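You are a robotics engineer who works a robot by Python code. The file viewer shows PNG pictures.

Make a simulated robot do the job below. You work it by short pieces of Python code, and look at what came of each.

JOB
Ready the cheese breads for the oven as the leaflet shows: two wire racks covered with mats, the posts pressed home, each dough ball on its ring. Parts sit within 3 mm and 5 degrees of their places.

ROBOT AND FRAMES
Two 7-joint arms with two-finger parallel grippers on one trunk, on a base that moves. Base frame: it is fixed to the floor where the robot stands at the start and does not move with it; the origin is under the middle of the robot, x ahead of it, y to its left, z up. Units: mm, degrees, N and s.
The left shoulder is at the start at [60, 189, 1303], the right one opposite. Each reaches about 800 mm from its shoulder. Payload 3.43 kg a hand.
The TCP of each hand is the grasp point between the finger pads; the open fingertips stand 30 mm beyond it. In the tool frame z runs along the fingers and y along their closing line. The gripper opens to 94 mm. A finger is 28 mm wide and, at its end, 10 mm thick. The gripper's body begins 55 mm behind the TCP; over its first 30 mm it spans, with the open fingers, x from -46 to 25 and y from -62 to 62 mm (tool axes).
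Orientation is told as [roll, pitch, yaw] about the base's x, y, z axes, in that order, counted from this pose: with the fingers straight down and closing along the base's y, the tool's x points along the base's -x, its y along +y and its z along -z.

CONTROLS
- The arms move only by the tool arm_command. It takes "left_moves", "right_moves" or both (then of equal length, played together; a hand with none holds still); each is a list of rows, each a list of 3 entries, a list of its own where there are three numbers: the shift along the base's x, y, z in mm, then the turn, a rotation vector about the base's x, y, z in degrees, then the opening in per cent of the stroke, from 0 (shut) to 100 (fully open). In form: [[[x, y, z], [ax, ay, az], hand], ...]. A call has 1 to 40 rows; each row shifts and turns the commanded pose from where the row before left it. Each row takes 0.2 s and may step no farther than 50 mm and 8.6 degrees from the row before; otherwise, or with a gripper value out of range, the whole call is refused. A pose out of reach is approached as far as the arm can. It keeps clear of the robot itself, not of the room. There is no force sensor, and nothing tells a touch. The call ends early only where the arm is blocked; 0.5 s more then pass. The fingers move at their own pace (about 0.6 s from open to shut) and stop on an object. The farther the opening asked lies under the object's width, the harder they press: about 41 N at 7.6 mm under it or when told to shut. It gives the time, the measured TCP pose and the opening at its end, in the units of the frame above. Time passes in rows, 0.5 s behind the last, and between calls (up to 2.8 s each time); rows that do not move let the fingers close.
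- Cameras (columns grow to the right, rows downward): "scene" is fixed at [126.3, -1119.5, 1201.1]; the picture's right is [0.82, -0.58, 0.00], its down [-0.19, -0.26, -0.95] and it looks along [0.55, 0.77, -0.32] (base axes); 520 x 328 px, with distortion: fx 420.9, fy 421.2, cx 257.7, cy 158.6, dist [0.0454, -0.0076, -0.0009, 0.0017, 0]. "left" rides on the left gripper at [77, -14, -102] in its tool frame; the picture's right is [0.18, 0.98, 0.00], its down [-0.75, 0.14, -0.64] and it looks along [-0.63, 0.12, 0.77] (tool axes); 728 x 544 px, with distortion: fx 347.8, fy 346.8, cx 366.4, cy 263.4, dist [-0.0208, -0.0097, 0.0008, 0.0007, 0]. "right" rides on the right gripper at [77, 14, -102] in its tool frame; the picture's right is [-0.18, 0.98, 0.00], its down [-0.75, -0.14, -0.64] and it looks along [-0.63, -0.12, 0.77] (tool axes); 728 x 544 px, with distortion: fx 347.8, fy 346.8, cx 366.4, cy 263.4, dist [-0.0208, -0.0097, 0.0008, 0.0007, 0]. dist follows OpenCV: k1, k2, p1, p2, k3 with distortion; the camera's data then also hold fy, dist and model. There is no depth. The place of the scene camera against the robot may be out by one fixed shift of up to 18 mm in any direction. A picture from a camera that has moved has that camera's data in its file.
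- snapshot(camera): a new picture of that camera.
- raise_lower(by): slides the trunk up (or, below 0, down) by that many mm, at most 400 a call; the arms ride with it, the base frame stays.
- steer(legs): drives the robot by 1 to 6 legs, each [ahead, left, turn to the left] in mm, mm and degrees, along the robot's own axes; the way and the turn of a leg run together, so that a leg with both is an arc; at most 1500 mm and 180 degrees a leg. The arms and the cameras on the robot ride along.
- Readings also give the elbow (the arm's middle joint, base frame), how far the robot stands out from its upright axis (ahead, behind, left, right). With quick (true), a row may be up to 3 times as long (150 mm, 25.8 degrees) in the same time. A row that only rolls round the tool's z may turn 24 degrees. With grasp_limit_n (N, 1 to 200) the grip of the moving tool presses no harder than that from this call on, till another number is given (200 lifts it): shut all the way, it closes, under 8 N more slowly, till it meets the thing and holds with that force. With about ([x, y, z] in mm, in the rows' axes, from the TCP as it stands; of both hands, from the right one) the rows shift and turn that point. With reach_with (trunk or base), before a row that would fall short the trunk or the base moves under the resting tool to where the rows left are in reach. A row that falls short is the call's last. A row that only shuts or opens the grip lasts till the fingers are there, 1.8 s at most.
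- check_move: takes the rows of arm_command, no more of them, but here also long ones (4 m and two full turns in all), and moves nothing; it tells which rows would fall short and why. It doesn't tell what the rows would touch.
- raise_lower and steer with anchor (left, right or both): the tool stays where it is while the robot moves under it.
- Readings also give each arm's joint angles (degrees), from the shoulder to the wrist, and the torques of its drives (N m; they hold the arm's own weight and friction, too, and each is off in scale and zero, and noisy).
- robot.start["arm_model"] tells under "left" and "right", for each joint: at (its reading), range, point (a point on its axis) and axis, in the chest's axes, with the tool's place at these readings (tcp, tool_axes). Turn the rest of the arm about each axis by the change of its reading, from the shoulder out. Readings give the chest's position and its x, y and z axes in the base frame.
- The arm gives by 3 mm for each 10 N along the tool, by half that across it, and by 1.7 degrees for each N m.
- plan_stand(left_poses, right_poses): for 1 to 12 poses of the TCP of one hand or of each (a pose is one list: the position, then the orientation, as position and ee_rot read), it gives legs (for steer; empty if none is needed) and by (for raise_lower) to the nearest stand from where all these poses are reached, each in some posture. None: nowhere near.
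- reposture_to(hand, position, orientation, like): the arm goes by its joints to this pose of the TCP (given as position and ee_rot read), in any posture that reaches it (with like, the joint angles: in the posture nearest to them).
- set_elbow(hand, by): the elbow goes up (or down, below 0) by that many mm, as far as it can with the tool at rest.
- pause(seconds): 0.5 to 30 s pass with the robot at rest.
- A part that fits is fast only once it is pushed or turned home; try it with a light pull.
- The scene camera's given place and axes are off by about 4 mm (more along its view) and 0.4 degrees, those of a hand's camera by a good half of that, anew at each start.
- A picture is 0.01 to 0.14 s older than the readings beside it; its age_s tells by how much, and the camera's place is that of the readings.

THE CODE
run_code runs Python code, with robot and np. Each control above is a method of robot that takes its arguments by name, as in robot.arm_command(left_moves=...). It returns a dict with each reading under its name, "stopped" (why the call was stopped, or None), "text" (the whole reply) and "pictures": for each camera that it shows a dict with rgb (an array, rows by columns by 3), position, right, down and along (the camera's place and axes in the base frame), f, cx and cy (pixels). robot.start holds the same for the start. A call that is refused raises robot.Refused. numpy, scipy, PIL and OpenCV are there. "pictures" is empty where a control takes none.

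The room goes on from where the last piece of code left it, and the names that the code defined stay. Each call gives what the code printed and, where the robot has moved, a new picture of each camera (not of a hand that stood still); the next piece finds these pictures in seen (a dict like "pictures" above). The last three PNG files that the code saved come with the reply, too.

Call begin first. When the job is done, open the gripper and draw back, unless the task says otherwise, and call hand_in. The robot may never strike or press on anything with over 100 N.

Request:
begin()

```text
The code runs in /workdir/runs/start0.
t: 0.0
left_position: [413.7, -18.1, 1083.1]
left_ee_rot: [0.1, 0.0, 0.0]
left_opening: 94.2
left_joint angles: [-30.2, 36.8, 13.5, 99.0, 0.0, 30.7, 30.2]
left_joint torques: [0.33, -15.51, -12.03, -4.71, 0.22, 0.04, 0.0]
left_elbow: [267.8, 67.5, 1506.8]
right_position: [301.7, -447.1, 1164.0]
right_ee_rot: [0.1, 0.0, 0.0]
right_opening: 93.8
right_joint angles: [47.0, 16.8, 17.2, 109.8, 0.0, 36.2, -47.0]
right_joint torques: [-0.25, -10.33, -7.7, -3.65, 0.07, -0.09, -0.1]
right_elbow: [170.9, -309.0, 1565.4]
trunk travel left (down, up): [-875.0, 115.0]
robot x, y, heading: [0.2, -1.7, 0.1]
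stands out: [468.0, 230.0, 277.0, 510.0]
chest position: [1.1, -1.9, 1303.3]
chest axes: [[1.0, 0.0, -0.0013], [0.0, 1.0, 0.0014], [0.0013, -0.0014, 1.0]]
at 0 s; pictures: scene, right, left
```

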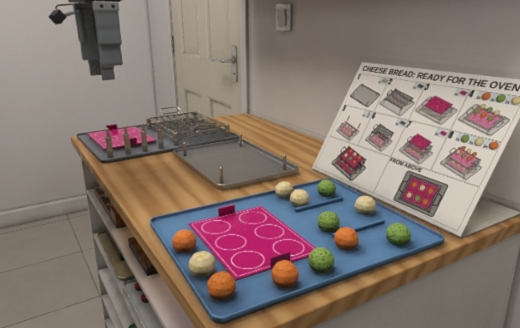

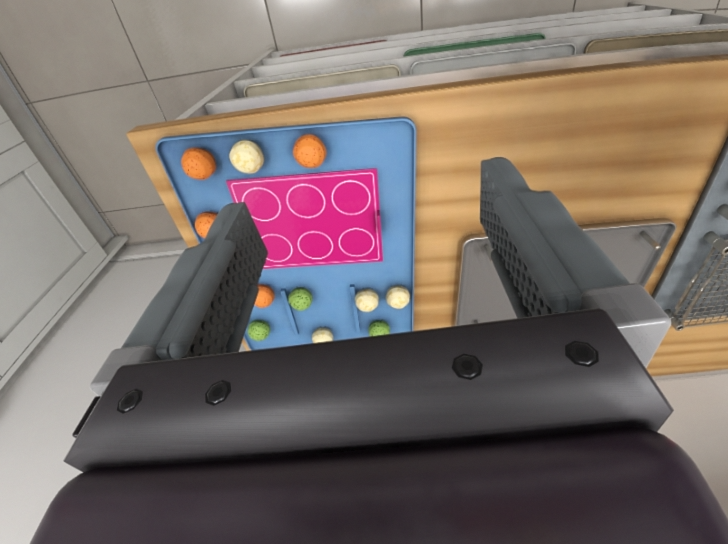

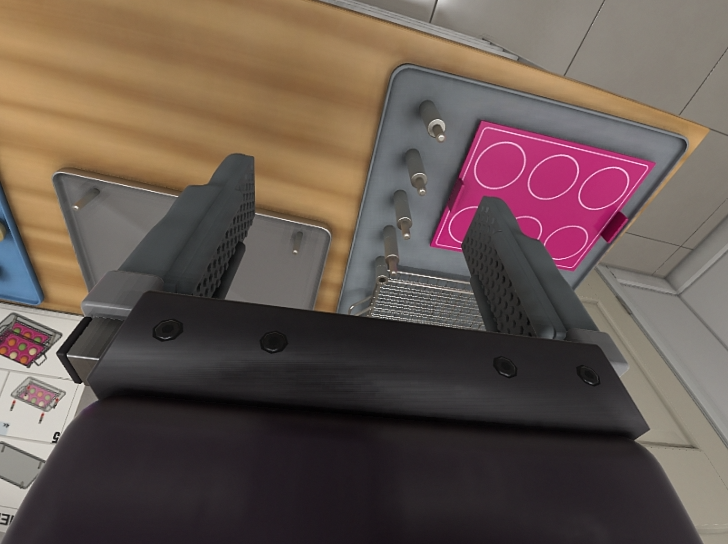

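```python
import numpy as np, cv2
from PIL import Image
s=robot.start
print(s.keys())
for k,v in s['pictures'].items():
    print(k,{a:(b if a!='rgb' else b.shape) for a,b in v.items()})
print(s['arm_model'])
im=s['pictures']['scene']['rgb']
Image.fromarray(im).resize((1560,984),Image.LANCZOS).save('scene_big.png')
Image.fromarray(im[50:245,300:520]).resize((1320,1170),Image.LANCZOS).save('leaf.png')
```

```text
dict_keys(['stopped', 'text', 't', 'left_position', 'left_ee_rot', 'left_opening', 'left_joint angles', 'left_joint torques', 'left_elbow', 'right_position', 'right_ee_rot', 'right_opening', 'right_joint angles', 'right_joint torques', 'right_elbow', 'trunk travel left (down, up)', 'robot x, y, heading', 'stands out', 'chest position', 'chest axes', 'pictures', 'arm_model'])
scene {'position': array([  126.3, -1119.5,  1201.1]), 'right': array([ 0.8152, -0.5792,  0.    ]), 'down': array([-0.1869, -0.263 , -0.9465]), 'along': array([ 0.5483,  0.7716, -0.3226]), 'f': 420.9, 'cx': 257.7, 'cy': 158.6, 'fy': 421.2, 'dist': array([ 0.0454, -0.0076, -0.0009,  0.0017,  0.    ]), 'model': 'radial', 'age_s': 0.047, 'rgb': (328, 520, 3)}
right {'position': array([ 223.9, -432.2, 1265.6]), 'right': array([ 1.838e-01,  9.830e-01, -6.000e-04]), 'down': array([ 0.7554, -0.1408,  0.64  ]), 'along': array([ 0.6289, -0.1181, -0.7684]), 'f': 347.8, 'cx': 366.4, 'cy': 263.4, 'fy': 346.8, 'dist': array([-0.0208, -0.0097,  0.0008,  0.0007,  0.    ]), 'model': 'radial', 'age_s': 0.036, 'rgb': (544, 728, 3)}
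left {'position': array([ 337.2,  -32.5, 1185.2]), 'right': array([-0.1828,  0.9831,  0.0016]), 'down': array([0.7544, 0.1393, 0.6415]), 'along': array([ 0.6305,  0.1186, -0.7671]), 'f': 347.8, 'cx': 366.4, 'cy': 263.4, 'fy': 346.8, 'dist': array([-0.0208, -0.0097,  0.0008,  0.0007,  0.    ]), 'model': 'radial', 'age_s': 0.016, 'rgb': (544, 728, 3)}
{'left': {'at': [-30.19, 36.82, 13.46, 99.0, 0.01, 30.69, 30.17], 'range': [[-129.0, 129.0], [-18.0, 155.0], [-26.0, 95.0], [2.0, 147.0], [-164.0, 164.0], [-115.0, 55.0], [-172.0, 172.0]], 'point': [[58.4, 190.5, -99.8], [58.3, 190.6, 0.2], [140.3, 143.0, 127.5], [265.0, 70.5, 202.5], [329.0, 33.2, 146.0], [410.5, -14.3, -12.0], [410.6, -14.4, -82.0]], 'axis': [[-0.0013, 0.0014, 1.0], [0.5029, 0.8644, -0.0005], [0.5029, 0.8644, -0.0005], [0.5029, 0.8644, -0.0005], [-0.4427, 0.2581, 0.8587], [0.5027, 0.8645, -0.0006], [-0.0018, 0.0018, 1.0]], 'slides': [False, False, False, False, False, False, False], 'tcp': [410.8, -14.6, -217.0], 'tool_axes': [[-1.0, 0.0001, -0.0018], [0.0001, 1.0, -0.0018], [0.0018, -0.0018, -1.0]]}, 'right': {'at': [47.02, 16.79, 17.19, 109.75, -0.01, 36.24, -47.01], 'range': [[-129.0, 129.0], [-18.0, 155.0], [-26.0, 95.0], [2.0, 147.0], [-164.0, 164.0], [-115.0, 55.0], [-172.0, 172.0]], 'point': [[58.4, -187.2, -99.3], [58.3, -187.0, 0.7], [89.4, -220.4, 152.8], [169.3, -306.2, 265.3], [223.3, -364.2, 216.2], [297.7, -444.0, 68.1], [297.8, -444.1, -1.9]], 'axis': [[0.0013, -0.0014, -1.0], [0.7316, 0.6818, 0.0], [0.7316, 0.6818, 0.0], [0.7316, 0.6818, 0.0], [0.4044, -0.4339, -0.8051], [0.7315, 0.6819, -0.0001], [0.0016, -0.0018, -1.0]], 'slides': [False, False, False, False, False, False, False], 'tcp': [298.0, -444.3, -136.9], 'tool_axes': [[-1.0, 0.0, -0.0016], [0.0, 1.0, -0.0018], [0.0016, -0.0018, -1.0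]]}}
at 0 s; pictures: scene_big.png, leaf.png
```

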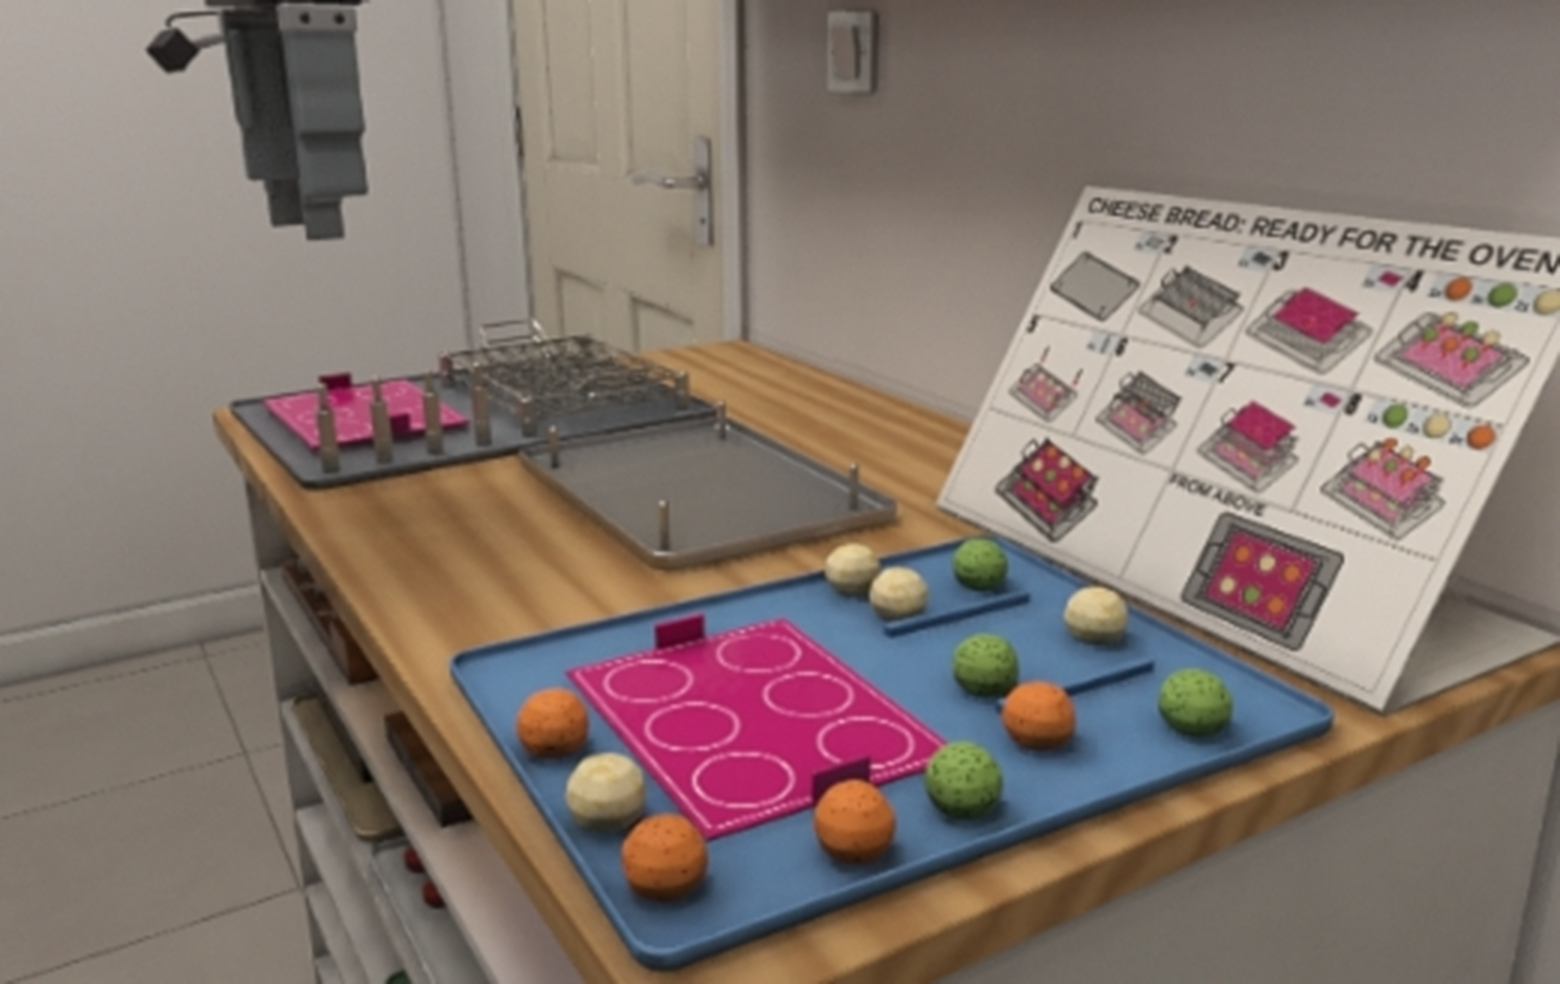

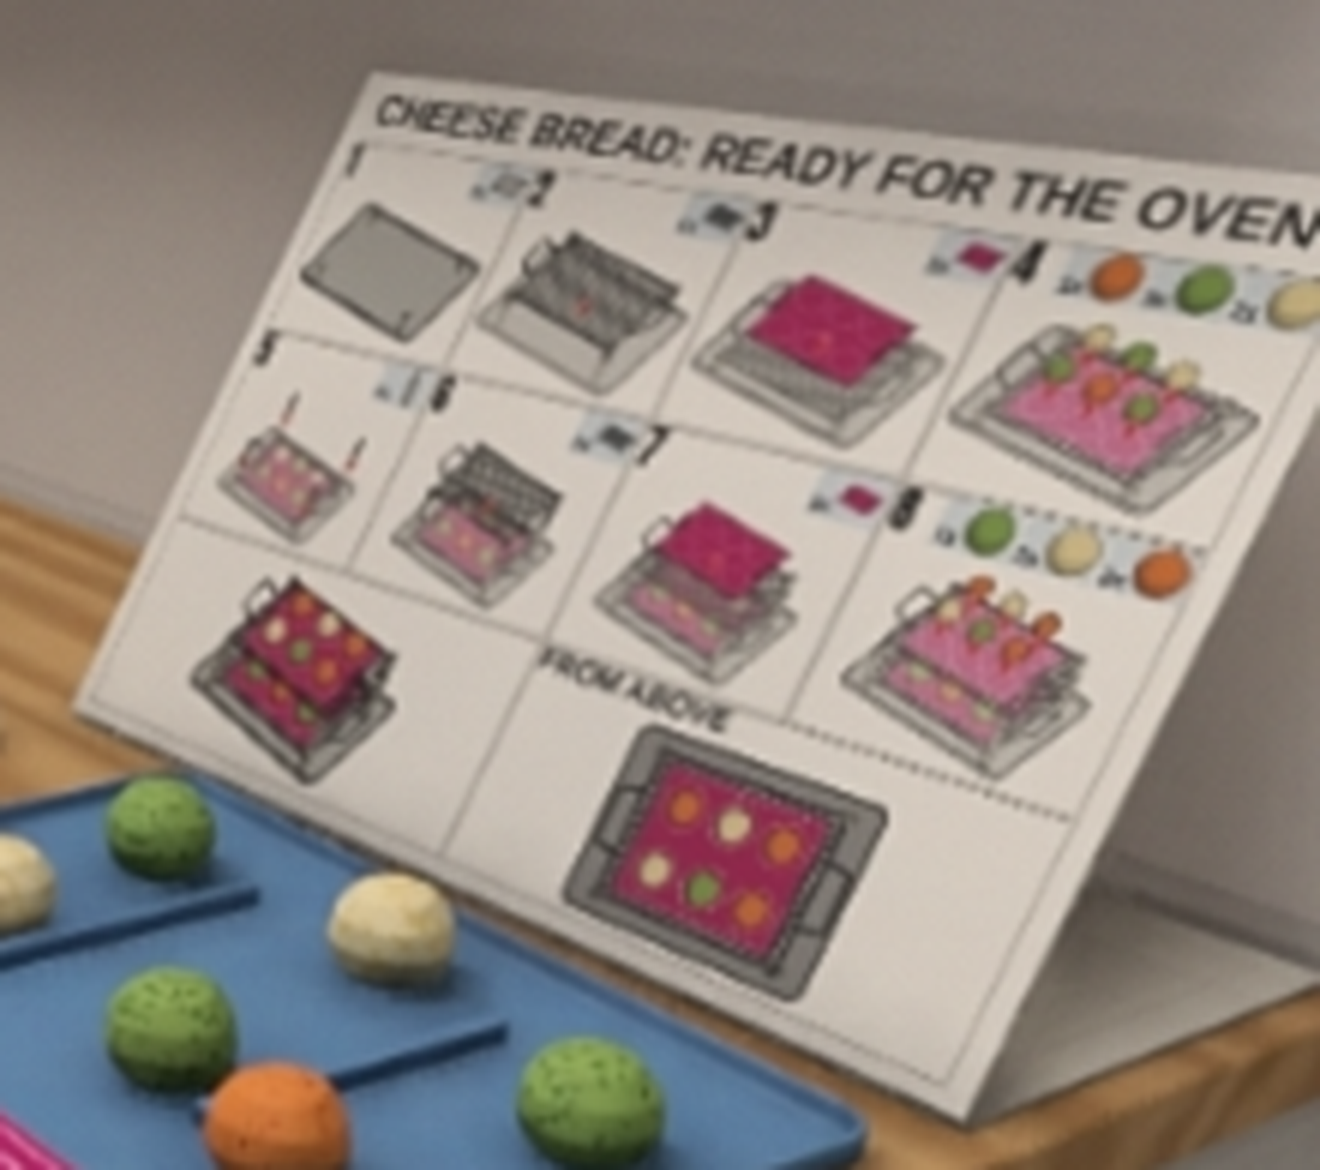

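```python
from scipy.spatial.transform import Rotation as Rot
import time
R0=np.diag([-1.,1,-1])
def Rof(e): return Rot.from_euler('xyz',e,degrees=True).as_matrix()@R0
def eul(R): return Rot.from_matrix(R@R0.T).as_euler('xyz',degrees=True)
def Kof(p): return np.array([[p['f'],0,p['cx']],[0,p['fy'],p['cy']],[0,0,1.]])
def Rc(p):
    M=np.array([p['right'],p['down'],p['along']],float)
    u,_,vt=np.linalg.svd(M); return u@vt
def ray(p,uv):
    uv=np.array(uv,float).reshape(-1,1,2)
    n=cv2.undistortPointsIter(uv,Kof(p),np.array(p['dist']),None,None,(3,50,1e-9)).reshape(-1,2)
    d=np.c_[n,np.ones(len(n))]@Rc(p)
    return d/np.linalg.norm(d,axis=1,keepdims=True)
def onz(p,uv,z):
    d=ray(p,uv); o=np.array(p['position'])
    r=o+d*((z-o[2])/d[:,2])[:,None]
    return r[0] if np.ndim(uv)==1 else r
def proj(p,X):
    X=np.array(X,float); one=X.ndim==1
    c=(X.reshape(-1,3)-p['position'])@Rc(p).T
    uv,_=cv2.projectPoints(c,np.zeros(3),np.zeros(3),Kof(p),np.array(p['dist']))
    uv=uv.reshape(-1,2); return uv[0] if one else uv
def tri(obs):
    A=np.zeros((3,3));b=np.zeros(3)
    for p,uv in obs:
        d=ray(p,uv)[0];M=np.eye(3)-np.outer(d,d);A+=M;b+=M@p['position']
    X=np.linalg.solve(A,b)
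    return X,[np.round(proj(p,X)-uv,1) for p,uv in obs]
np.set_printoptions(precision=1,suppress=True,linewidth=160)
P0=s['pictures']
for a,b in [((221,286),(198,163)),((202,263),(246,156)),((184,240),(310,151)),((327,188),(379,331)),((284,189),(398,297))]:
    print(tri([(P0['scene'],a),(P0['right'],b)]))
print(tri([(P0['scene'],(221,167)),(P0['left'],(75,207))]))
print(tri([(P0['scene'],(184,142)),(P0['left'],(295,252))]))
```

```text
(array([ 369.9, -681.6,  841.4]), [array([-2.8,  1.9]), array([0.4, 3.6])])
(array([ 373.9, -616.5,  842.1]), [array([-3.3,  2. ]), array([0.4, 4.6])])
(array([ 383.6, -534.9,  840.4]), [array([-3. ,  1.8]), array([0.2, 4.6])])
(array([ 748.3, -506. ,  837.3]), [array([-0.6,  0.8]), array([-0.1,  1.2])])
(array([ 663.6, -458.6,  838.3]), [array([-1.1,  1.2]), array([-0.1,  2. ])])
(array([ 588.9, -313.6,  860.8]), [array([-1.6,  1.7]), array([-1.6,  4.7])])
(array([611.6, -70.4, 858.5]), [array([-1.6,  1.5]), array([-1.5,  4.9])])
at 0 s; pictures: none, as the robot has not moved
```

```python
sc=P0['scene']
for n,uv in dict(leafBL=(313,168),leafBR=(461,236),blueNR=(218,321),blueNL=(151,219),blueFR=(444,239),panNR=(220,188),panNL=(173,153),panFR=(298,171),greyNR=(103,162),greyNL=(77,135),tableNL=(71,137),tableFL=(246,114)).items():
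    print(n,onz(sc,uv,822))
last=dict(s)
CMD={h:[np.array(s[h+'_position'],float),Rof(s[h+'_ee_rot']),100.] for h in('left','right')}
def upd(r):
    global last
    last=r
    if r.get('stopped'): print('STOPPED',r['stopped'])
    return r
def pose(h): return np.array(last[h+'_position'],float),Rof(last[h+'_ee_rot'])
def sync(h):
    CMD[h][0],CMD[h][1]=pose(h)
def rows_to(h,pos=None,R=None,g=None,step=40,astep=8,n=None,start=None):
    p0,Ra,g0=start or CMD[h]
    pos=p0 if pos is None else np.array(pos,float)
    if R is None: R=Ra
    elif np.ndim(R)==1: R=Rof(R)
    g=g0 if g is None else g
    dp=pos-p0; rv=Rot.from_matrix(R@Ra.T).as_rotvec(degrees=True)
    if n is None: n=int(max(1,np.ceil(np.linalg.norm(dp)/step),np.ceil(np.linalg.norm(rv)/astep)))
    return [[(dp/n).tolist(),(rv/n).tolist(),float(g)] for _ in range(n)],[pos,R,g]
def show(h):
    print(h,'pos',np.array(last[h+'_position']),'rot',np.array(last[h+'_ee_rot']),'open',last[h+'_opening'],'| cmd',CMD[h][0],eul(CMD[h][1]))
def mv(h,pos=None,R=None,g=None,step=40,astep=8,n=None,wait=0,quiet=False,**kw):
    rows,new=rows_to(h,pos,R,g,step,astep,n)
    rows+= [[[0,0,0],[0,0,0],float(new[2])]]*wait
    for i in range(0,len(rows),40):
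        r=upd(robot.arm_command(**{h+'_moves':rows[i:i+40]},**kw))
        if r.get('stopped'): break
    CMD[h]=new
    if r.get('stopped'):
        print(r['text']); sync(h)
    if not quiet: show(h)
    return r
def chk(h,pos=None,R=None):
    rows,new=rows_to(h,pos,R)
    print(robot.check_move(**{h+'_moves':rows})['text'])
def snap(c):
    return robot.snapshot(camera=c)['pictures'][c]
def save(p,name,box=None,k=1,rot=False):
    im=p['rgb'] if isinstance(p,dict) else p
    if box: im=im[box[1]:box[3],box[0]:box[2]]
    im=Image.fromarray(im)
    if k!=1: im=im.resize((int(im.width*k),int(im.height*k)),Image.BICUBIC)
    if rot: im=im.rotate(180)
    im.save(name)
chk('right',[560,-570,1130],[0,-45,0])
```

```text
leafBL [ 844.3 -358.8  822. ]
leafBR [ 818.2 -776.3  822. ]
blueNR [ 347.5 -718.5  822. ]
blueNL [ 387.2 -390.8  822. ]
blueFR [ 783.6 -765.3  822. ]
panNR [ 577.1 -334.3  822. ]
panNL [599.2 -29.5 822. ]
panFR [ 797.7 -353.2  822. ]
greyNR [411.3   6.8 822. ]
greyNL [422.1 330.9 822. ]
tableNL [400.3 316.6 822. ]
tableFL [1055.6  270.2  822. ]
every row is in reach
at 0 s; pictures: scene
```

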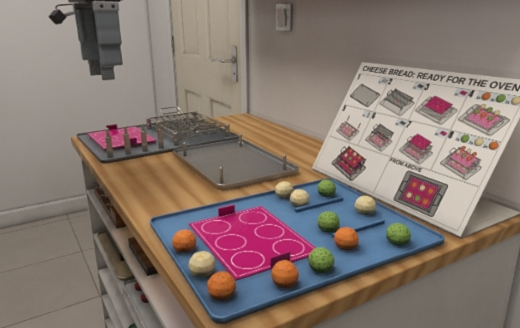

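```python
mv('right',[600,-560,1120],[0,-42,0])
print(last['text'])
p=snap('right'); save(p,'a.png',k=2,rot=True)
```

```text
right pos [ 597.3 -560.  1120.6] rot [ -0.2 -41.9   0. ] open 93.8 | cmd [ 600. -560. 1120.] [  0. -42.   0.]
t: 3.0
left_position: [412.9, -17.2, 1085.2]
left_ee_rot: [0.1, 0.1, 0.0]
left_opening: 94.2
left_joint angles: [-30.2, 36.6, 13.5, 99.3, 0.0, 30.6, 30.2]
left_joint torques: [0.38, -15.59, -11.96, -4.79, 0.23, 0.03, 0.0]
left_elbow: [266.4, 71.6, 1504.8]
right_position: [597.3, -560.0, 1120.6]
right_ee_rot: [-0.2, -41.9, 0.0]
right_opening: 93.8
right_joint angles: [42.7, 60.4, 11.5, 52.2, 53.1, 34.5, -82.3]
right_joint torques: [-0.02, -17.7, -10.51, -5.2, 0.52, -0.18, -0.06]
right_elbow: [280.0, -391.1, 1400.1]
right joints allow a turn about the tool's z of: [250.0, -100.0]
trunk travel left (down, up): [-875.0, 115.0]
robot x, y, heading: [0.2, -1.7, 0.1]
stands out: [629.0, 230.0, 276.0, 622.0]
chest position: [2.8, -1.4, 1301.7]
chest axes: [[1.0, 0.0, -0.0019], [0.0, 1.0, 0.0017], [0.0019, -0.0017, 1.0]]
at 3 s; pictures: scene, right, a.png
```

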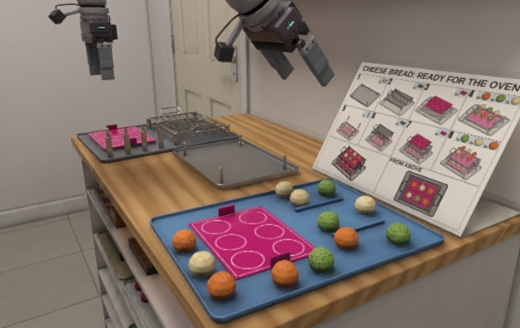

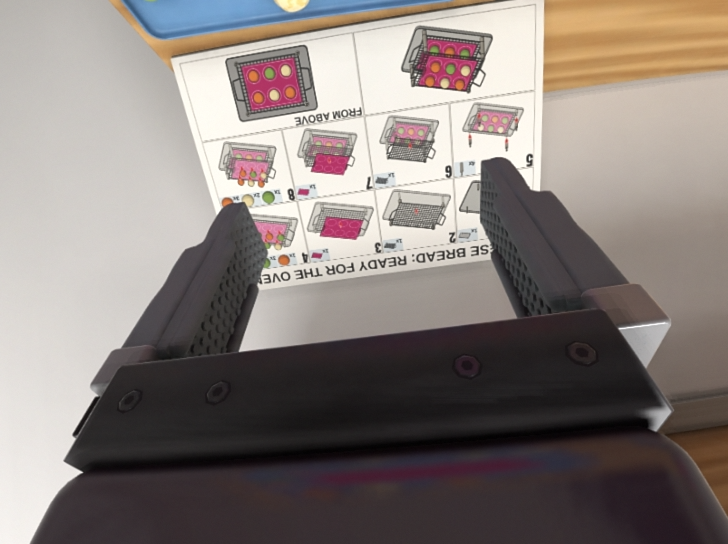

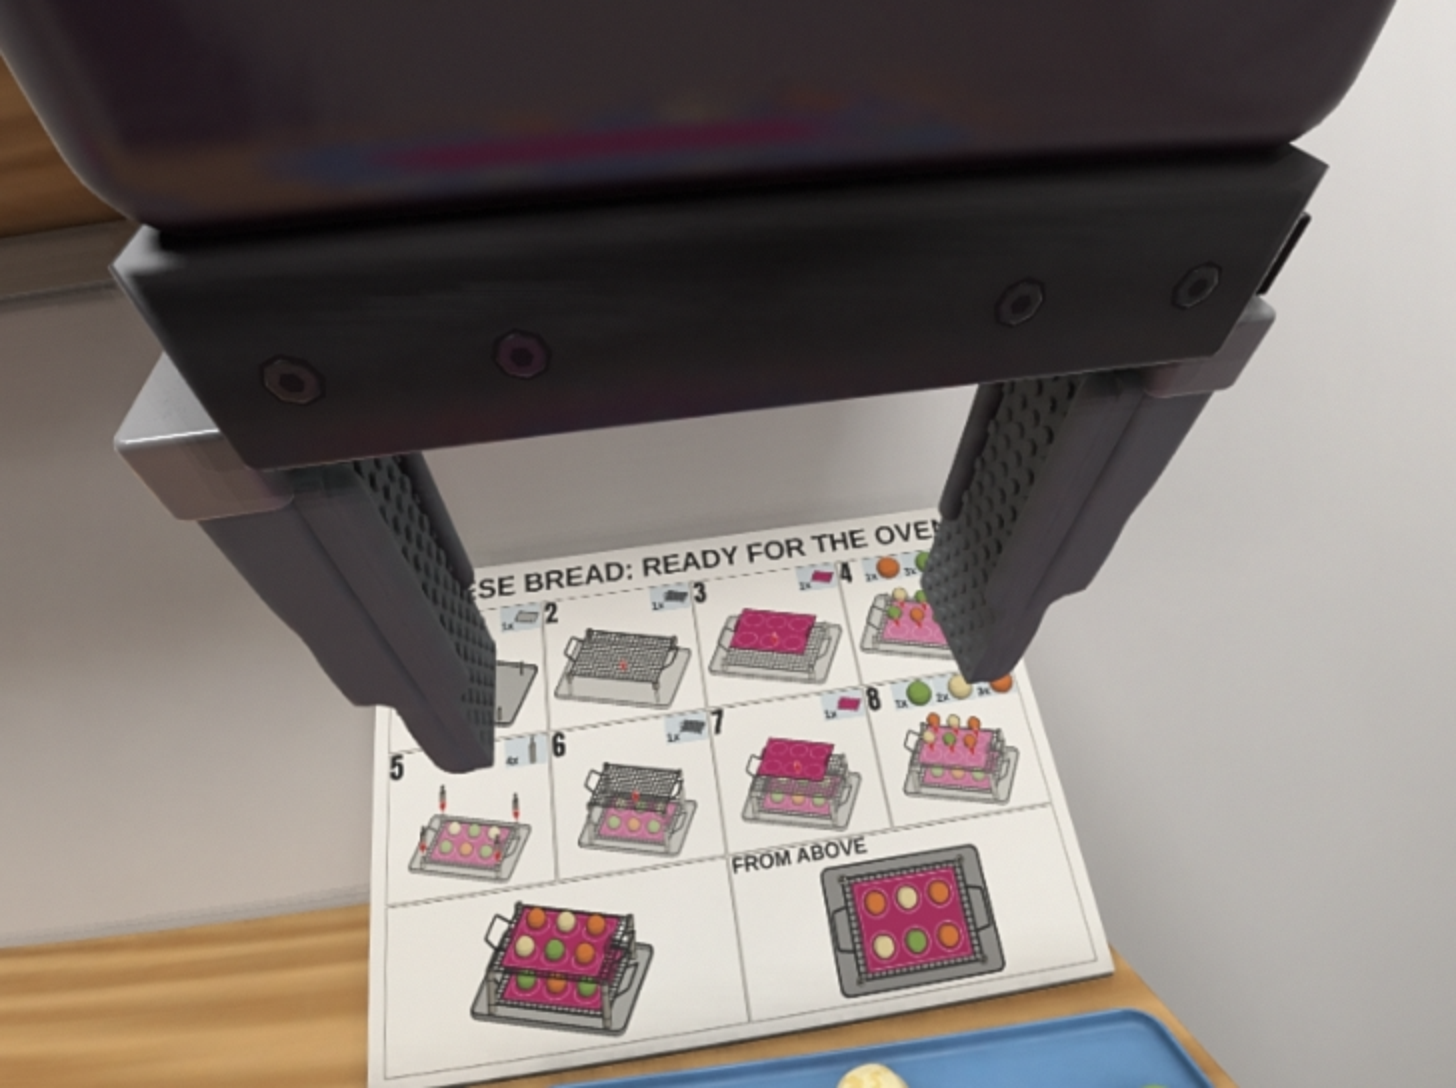

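```python
L1=p
print(tri([(sc,(313,168)),(p,(544,0))]))
print(tri([(sc,(461,236)),(p,(171,57))]))
print(tri([(sc,(425,86)),(p,(378,247))]))
print(tri([(sc,(470,92)),(p,(305,257))]))
chk('right',[740,-560,1080],[0,-50,0])
```

```text
(array([ 846.5, -349.5,  815.2]), [array([-1.9,  1.3]), array([-2.7,  5.9])])
(array([ 800.4, -782. ,  825.6]), [array([-2.3,  2.4]), array([0.6, 5.5])])
(array([ 947.6, -582.6, 1052.3]), [array([-0.2,  0.8]), array([0.2, 1.3])])
(array([ 938.7, -685.5, 1053.7]), [array([-0.4,  1.3]), array([0.2, 1.8])])
right hand would fall short: row 3, 4 (row 3: the arm is stretched; short by 34.0 mm and 2.0 degrees; no clear posture reaches the last pose from here; it does with the base 71.0 mm ahead and -71.0 to the left; with reach_with the robot looks for a place from which the rows are in reach)
at 3 s; pictures: scene
```

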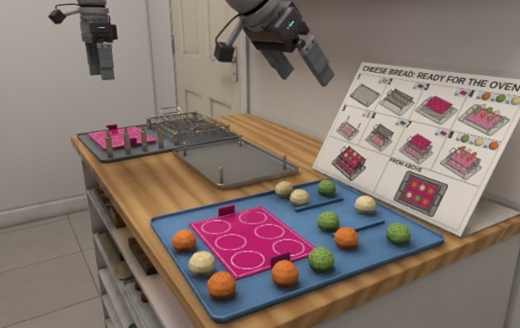

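```python
chk('left',[330,100,1100],[0,25,0])
mv('left',[330,100,1100],[0,25,0])
pl=snap('left'); 
print(last['stands out'])
```

```text
every row is in reach
left pos [ 330.4  103.6 1100.6] rot [ 0.1 25.2  0.2] open 94.2 | cmd [ 330.  100. 1100.] [ 0. 25.  0.]
[629.0, 230.0, 266.0, 622.0]
at 5 s; pictures: scene, left
```

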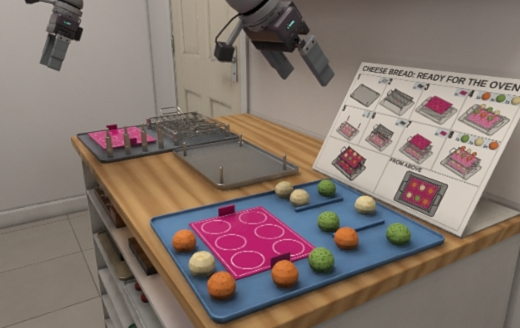

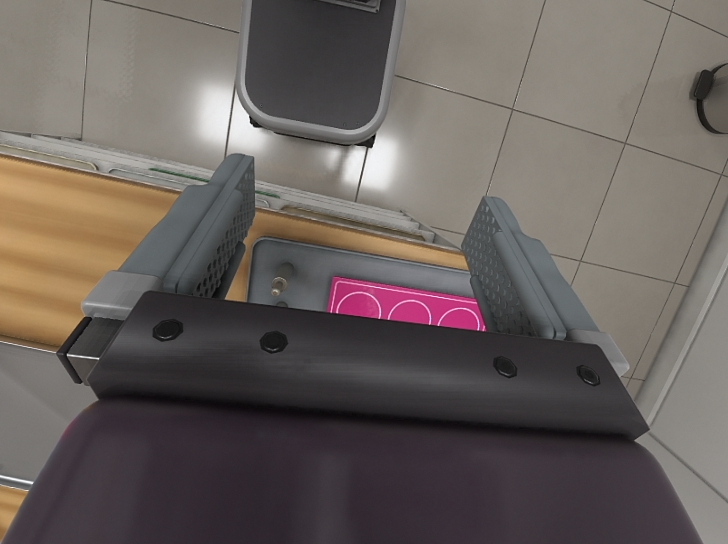

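```python
for z in (0,100,200,300):
    print(z,onz(pl,[(305,139),(250,126),(371,147),(237,60),(397,60)],z).tolist())
print('edge',onz(pl,[(0,155),(150,186),(300,215),(460,250)],820))
print('floor shelf',onz(pl,[(0,131),(180,165),(400,211)],60))
for h,ps in (('right',[[780,-330,870,0,0,0]]),('left',[[790,-70,870,0,0,0]])):
    print(robot.plan_stand(**{h+'_poses':ps}))
```

```text
0 [[225.37412586518568, -33.87219786690511, 0.0], [215.46923654822103, -213.82440050200574, 0.0], [212.7315865390238, 186.4554866149338, 0.0], [27.11271906123511, -271.69092555544603, 0.0], [-65.78415240678396, 222.59448964395517, 0.0]]
100 [[231.73178876269847, -23.90465296465294, 100.0], [222.63500006717177, -189.17526935229483, 100.0], [220.12070406051978, 178.44736989673734, 100.0], [49.64574353204887, -242.3206942137274, 100.0], [-35.67204076390368, 211.6379350511547, 100.0]]
200 [[238.08945166021127, -13.937108062400739, 200.0], [229.8007635861225, -164.52613820258404, 200.0], [227.50982158201577, 170.43925317854092, 200.0], [72.17876800286271, -212.95046287200864, 200.0], [-5.559929121023288, 200.68138045835423, 200.0]]
300 [[244.44711455772406, -3.969563160148553, 300.0], [236.96652710507323, -139.87700705287324, 300.0], [234.89893910351174, 162.43113646034448, 300.0], [94.71179247367652, -183.58023153028995, 300.0], [24.55218252185699, 189.72482586555378, 300.0]]
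edge [[ 345.6 -274.5  820. ]
 [ 354.9 -113.5  820. ]
 [ 361.3   52.7  820. ]
 [ 373.2  249.7  820. ]]
floor shelf [[ 352.  -950.7   60. ]
 [ 371.7 -402.2   60. ]
 [ 403.6  314.    60. ]]
{'stopped': None, 'text': 'legs: None\nby: None', 'legs': None, 'by': None, 'pictures': {}}
{'stopped': None, 'text': 'legs: [[150.0, 75.0, 0.0], [0.0, 0.0, -90.0]]\nby: -100.0', 'legs': [[150.0, 75.0, 0.0], [0.0, 0.0, -90.0]], 'by': -100.0, 'pictures': {}}
at 5 s; pictures: scene
```

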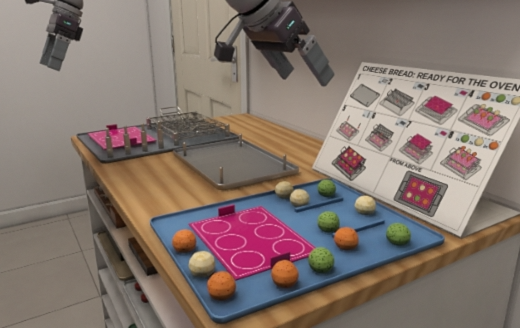

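```python
r=upd(robot.steer(legs=[[105,-5,-3]])); print(r['text'])
sync('left');sync('right')
chk('right',[760,-570,1085],[0,-50,0])
```

```text
t: 6.7
left_position: [440.2, 77.8, 1100.6]
left_ee_rot: [0.1, 25.1, -2.8]
left_opening: 94.2
left_joint angles: [-13.4, 31.2, 15.9, 109.1, 7.6, 48.4, 7.3]
left_joint torques: [0.16, -13.81, -10.03, -3.08, 0.3, 0.51, -0.03]
left_elbow: [387.2, 114.2, 1520.6]
right_position: [674.4, -598.7, 1121.7]
right_ee_rot: [0.0, -41.9, -2.8]
right_opening: 93.8
right_joint angles: [42.8, 60.4, 11.4, 52.2, 53.1, 34.6, -82.3]
right_joint torques: [-0.05, -18.08, -10.66, -4.84, 0.59, -0.26, -0.05]
right_elbow: [363.5, -415.6, 1395.0]
trunk travel left (down, up): [-875.0, 115.0]
robot x, y, heading: [105.1, -10.3, -3.0]
stands out: [629.0, 237.0, 266.0, 622.0]
chest position: [107.2, -10.8, 1302.8]
chest axes: [[0.9986, -0.0527, -0.0024], [0.0527, 0.9986, 0.0015], [0.0023, -0.0016, 1.0]]
every row is in reach
at 7 s; pictures: scene, right, left
```

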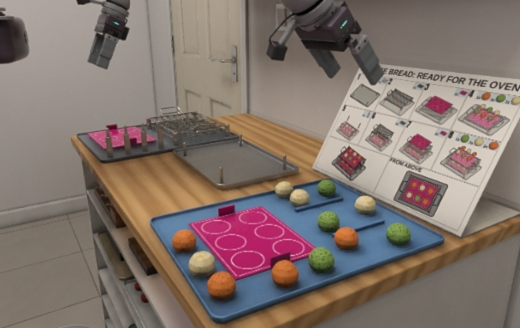

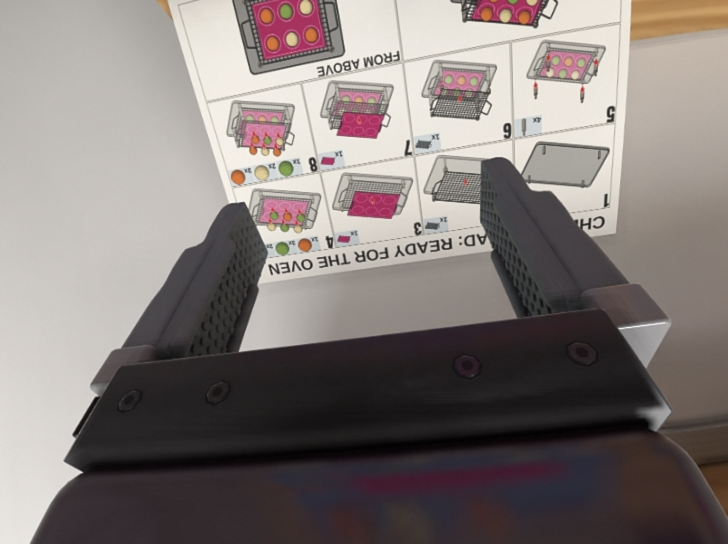

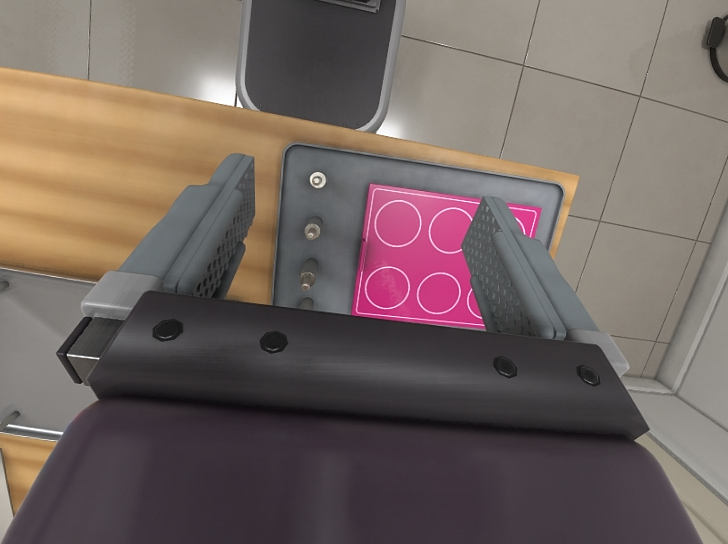

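```python
L2=seen['right']
BL=np.array([846,-350,818.]);BR=np.array([802,-781,820.]);T=np.array([947,-583,1052.])
eu=(BR-BL)/np.linalg.norm(BR-BL); ev=T-BL; ev-=eu*(ev@eu); ev/=np.linalg.norm(ev)
def rect(p,O,eu,ev,w,h,k):
    u,v=np.meshgrid(np.arange(int(w*k))/k,np.arange(int(h*k))/k)
    X=O+u[...,None]*eu+v[...,None]*ev
    c=(X.reshape(-1,3)-p['position'])@Rc(p).T
    x=c[:,0]/c[:,2];y=c[:,1]/c[:,2];r2=x*x+y*y;k1,k2,p1,p2,k3=p['dist']
    f=1+k1*r2+k2*r2*r2
    xd=x*f+2*p1*x*y+p2*(r2+2*x*x);yd=y*f+p1*(r2+2*y*y)+2*p2*x*y
    mx=(p['f']*xd+p['cx']);my=(p['fy']*yd+p['cy'])
    bad=(c[:,2]<=0)|(r2>3); mx[bad]=-10
    return cv2.remap(p['rgb'],mx.reshape(u.shape).astype('f4'),my.reshape(u.shape).astype('f4'),cv2.INTER_CUBIC)
chk('right',[790,-610,1100],[0,-56,-10])
mv('right',[790,-610,1100],[0,-56,-10])
L3=snap('right')
save(rect(L3,BL+ev*310-eu*10,eu,-ev,460,320,3.4),'a.png')
```

```text
right hand would fall short: row 3 (row 3: the arm is stretched; short by 19.0 mm and 2.0 degrees; no clear posture reaches the last pose from here; it does with the base 100.0 mm ahead and 0.0 to the left; with reach_with the robot looks for a place from which the rows are in reach)
right pos [ 769.3 -608.6 1102.9] rot [ -0.2 -53.7  -8.9] open 93.8 | cmd [ 790. -610. 1100.] [  0. -56. -10.]
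at 8 s; pictures: scene, right, a.png
```

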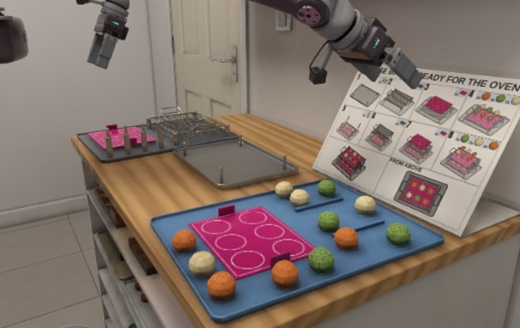

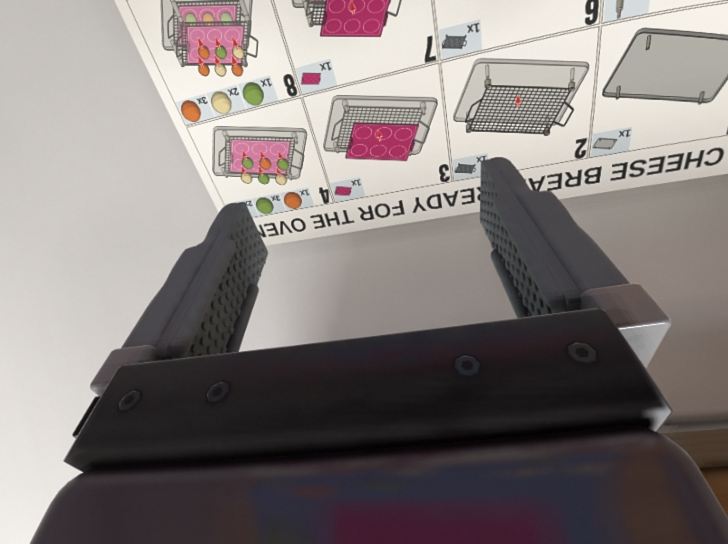

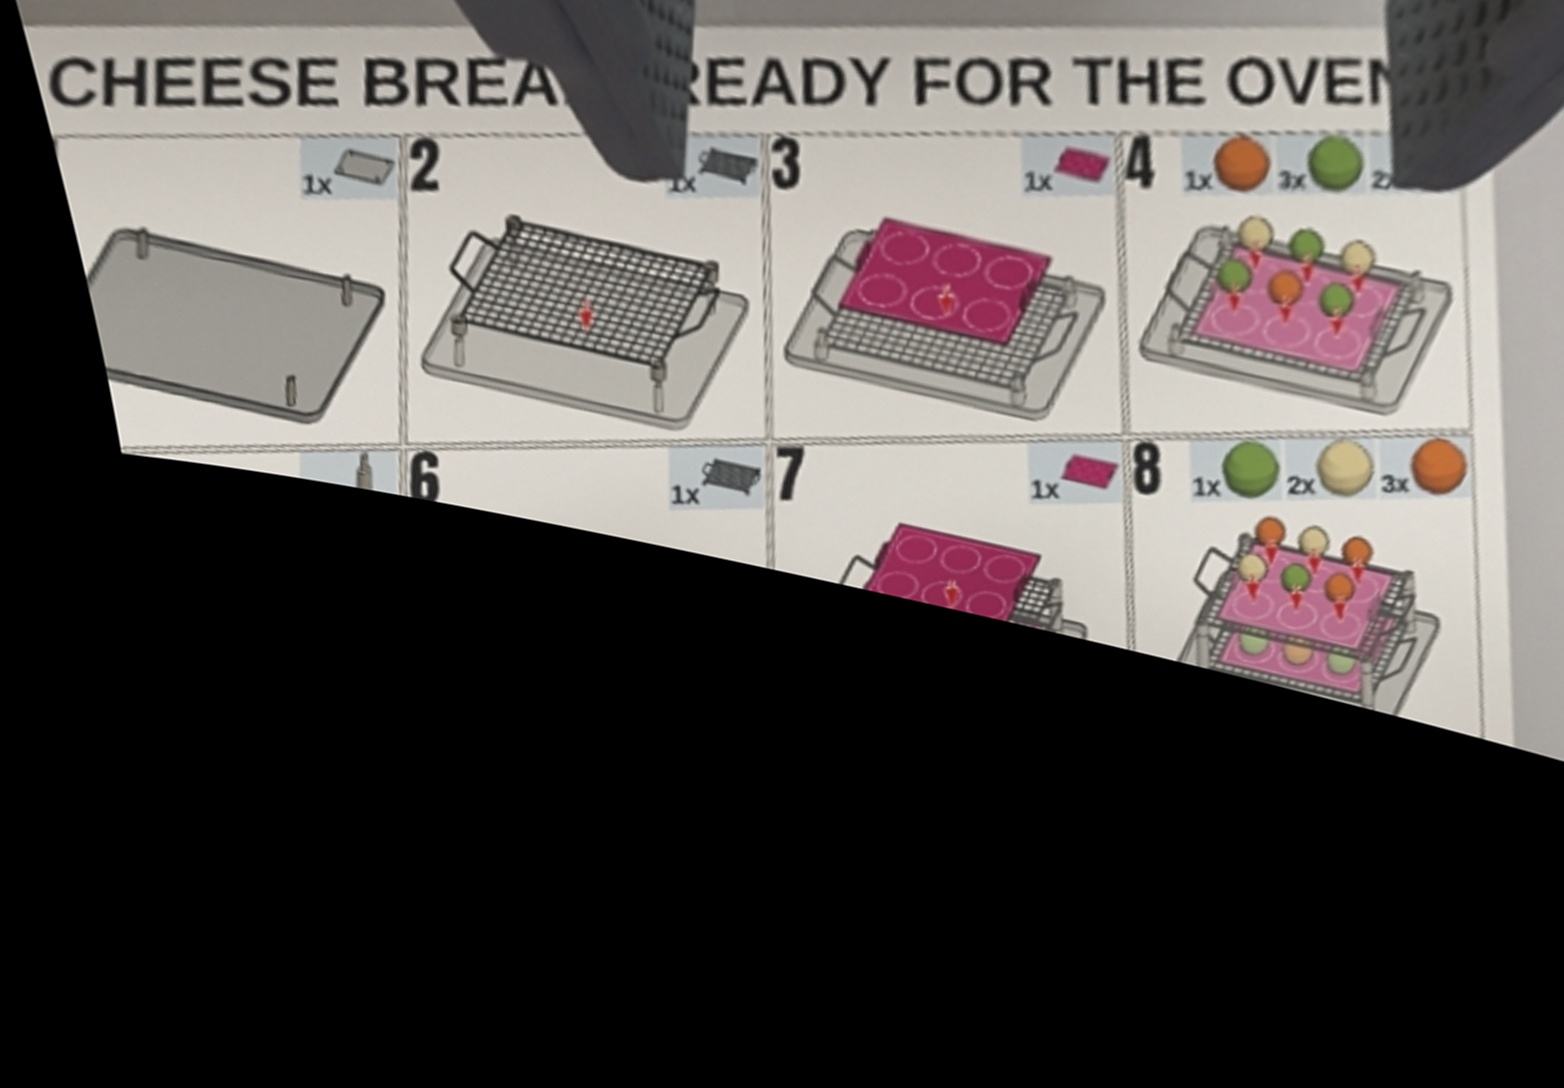

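```python
print(last['text']); print(last.keys())
sync('right')
chk('right',[735,-560,1030],[0,-48,-8])
mv('right',[735,-560,1030],[0,-48,-8])
L4=snap('right')
save(rect(L4,BL+ev*240-eu*10,eu,-ev,460,250,3.4),'a.png')
```

```text
t: 7.9
left_position: [440.2, 77.9, 1100.6]
left_ee_rot: [0.1, 25.1, -2.8]
left_opening: 94.2
left_joint angles: [-13.5, 31.3, 15.9, 109.0, 7.6, 48.5, 7.3]
left_joint torques: [0.21, -13.1, -10.58, -3.58, 0.28, 0.65, 0.02]
left_elbow: [387.2, 114.2, 1520.6]
right_position: [769.3, -608.6, 1102.9]
right_ee_rot: [-0.2, -53.7, -8.9]
right_opening: 93.8
right_joint angles: [37.3, 93.1, -7.9, 22.0, 49.3, 33.4, -63.9]
right_joint torques: [0.15, -19.57, -11.55, -6.37, 0.66, -0.63, -0.09]
right_elbow: [398.2, -405.9, 1271.3]
right hand out of reach, approached as far as the arm can: row 3 (row 3: the arm is stretched; short by 21.0 mm and 3.0 degrees)
right joints allow a turn about the tool's z of: [230.0, -110.0]
trunk travel left (down, up): [-875.0, 115.0]
robot x, y, heading: [104.8, -10.2, -3.0]
stands out: [733.0, 237.0, 266.0, 627.0]
chest position: [106.7, -10.5, 1302.8]
chest axes: [[0.9986, -0.0527, -0.0022], [0.0527, 0.9986, 0.0013], [0.0021, -0.0014, 1.0]]
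dict_keys(['stopped', 'text', 't', 'left_position', 'left_ee_rot', 'left_opening', 'left_joint angles', 'left_joint torques', 'left_elbow', 'right_position', 'right_ee_rot', 'right_opening', 'right_joint angles', 'right_joint torques', 'right_elbow', 'right hand out of reach, approached as far as the arm can', "right joints allow a turn about the tool's z of", 'trunk travel left (down, up)', 'robot x, y, heading', 'stands out', 'chest position', 'chest axes', 'pictures'])
every row is in reach
right pos [ 734.6 -558.9 1029.8] rot [  0.  -47.9  -8.2] open 93.8 | cmd [ 735. -560. 1030.] [ -0. -48.  -8.]
at 10 s; pictures: scene, right, a.png
```

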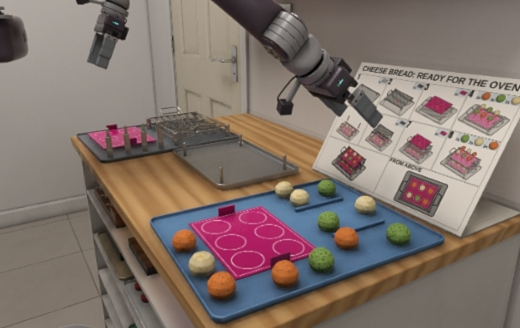

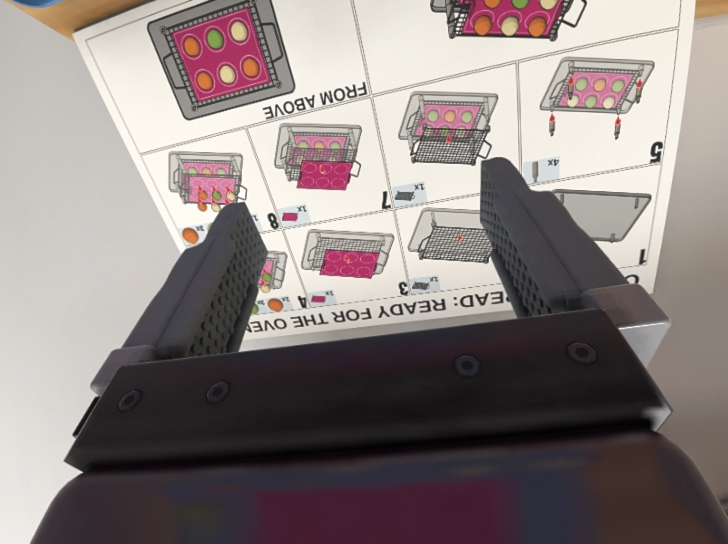

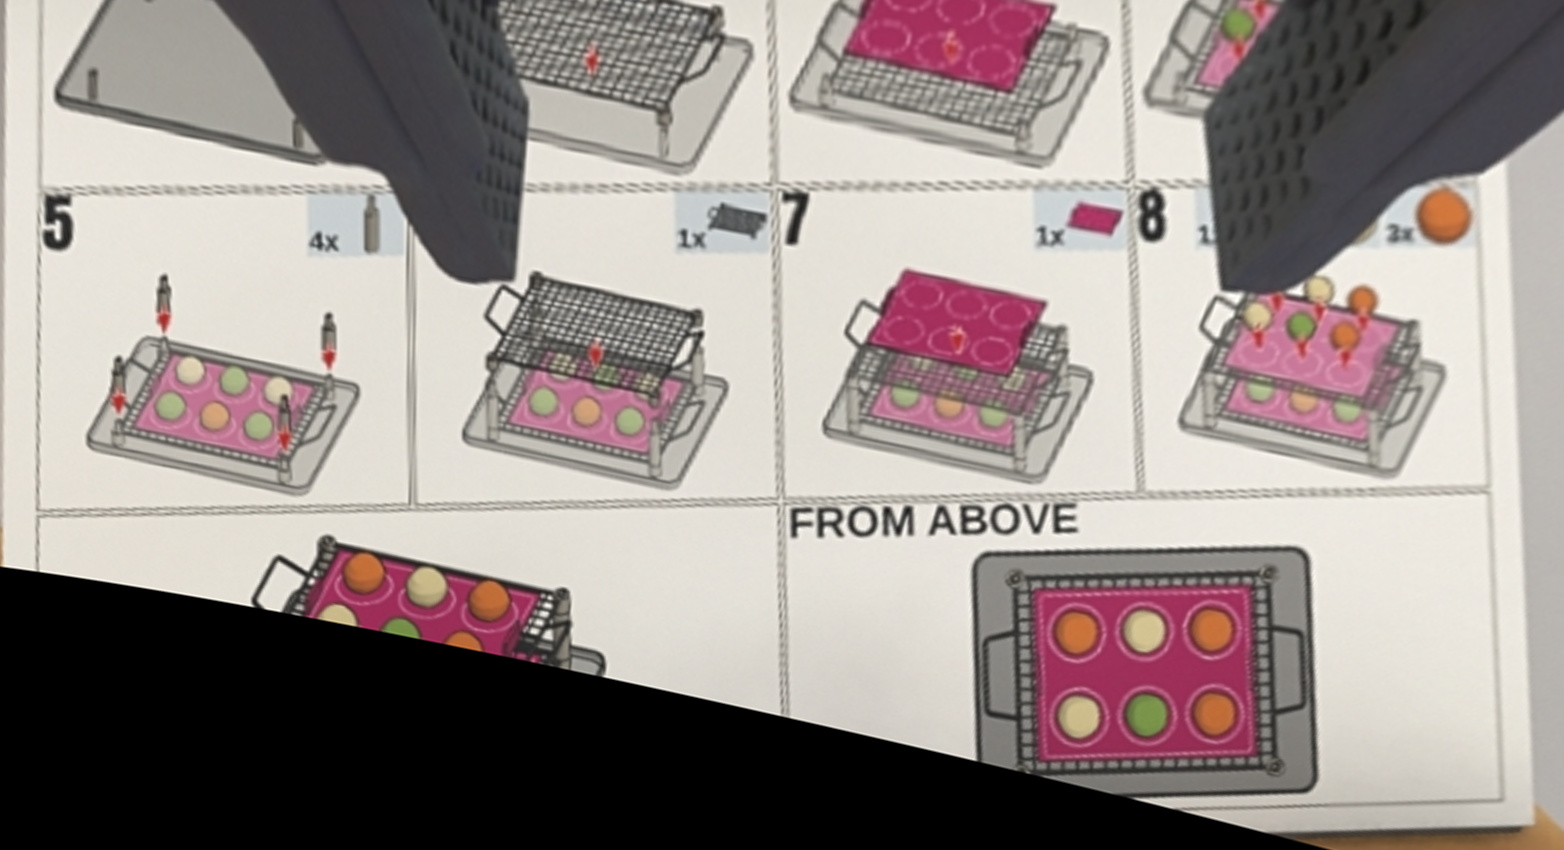

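```python
def short(r): return [ (k,r[k]) for k in r if 'out of reach' in k or 'short' in k or 'blocked' in k]
def mv(h,pos=None,R=None,g=None,step=40,astep=8,n=None,wait=0,quiet=False,**kw):
    rows,new=rows_to(h,pos,R,g,step,astep,n)
    rows+= [[[0,0,0],[0,0,0],float(new[2])]]*wait
    bad=False
    for i in range(0,len(rows),40):
        r=upd(robot.arm_command(**{h+'_moves':rows[i:i+40]},**kw))
        if r.get('stopped') or short(r): bad=True;break
    CMD[h]=new
    if bad:
        print('!!',short(r),r.get('stopped')); sync(h)
    if not quiet: show(h)
    return not bad
mv('right',[765,-480,1000],[0,-32,-8])
L5=snap('right')
save(rect(L5,BL+ev*130-eu*10,eu,-ev,260,140,5.5),'a.png')
mv('left',[600,150,1090],[0,0,-3])
G1=snap('left')
```

```text
right pos [ 764.8 -477.3 1000.6] rot [  0. -32.  -8.] open 93.8 | cmd [ 765. -480. 1000.] [  0. -32.  -8.]
left pos [ 599.9  148.3 1090.8] rot [-0.1  0.  -2.9] open 94.2 | cmd [ 600.  150. 1090.] [ 0.  0. -3.]
at 12 s; pictures: scene, right, left, a.png
```

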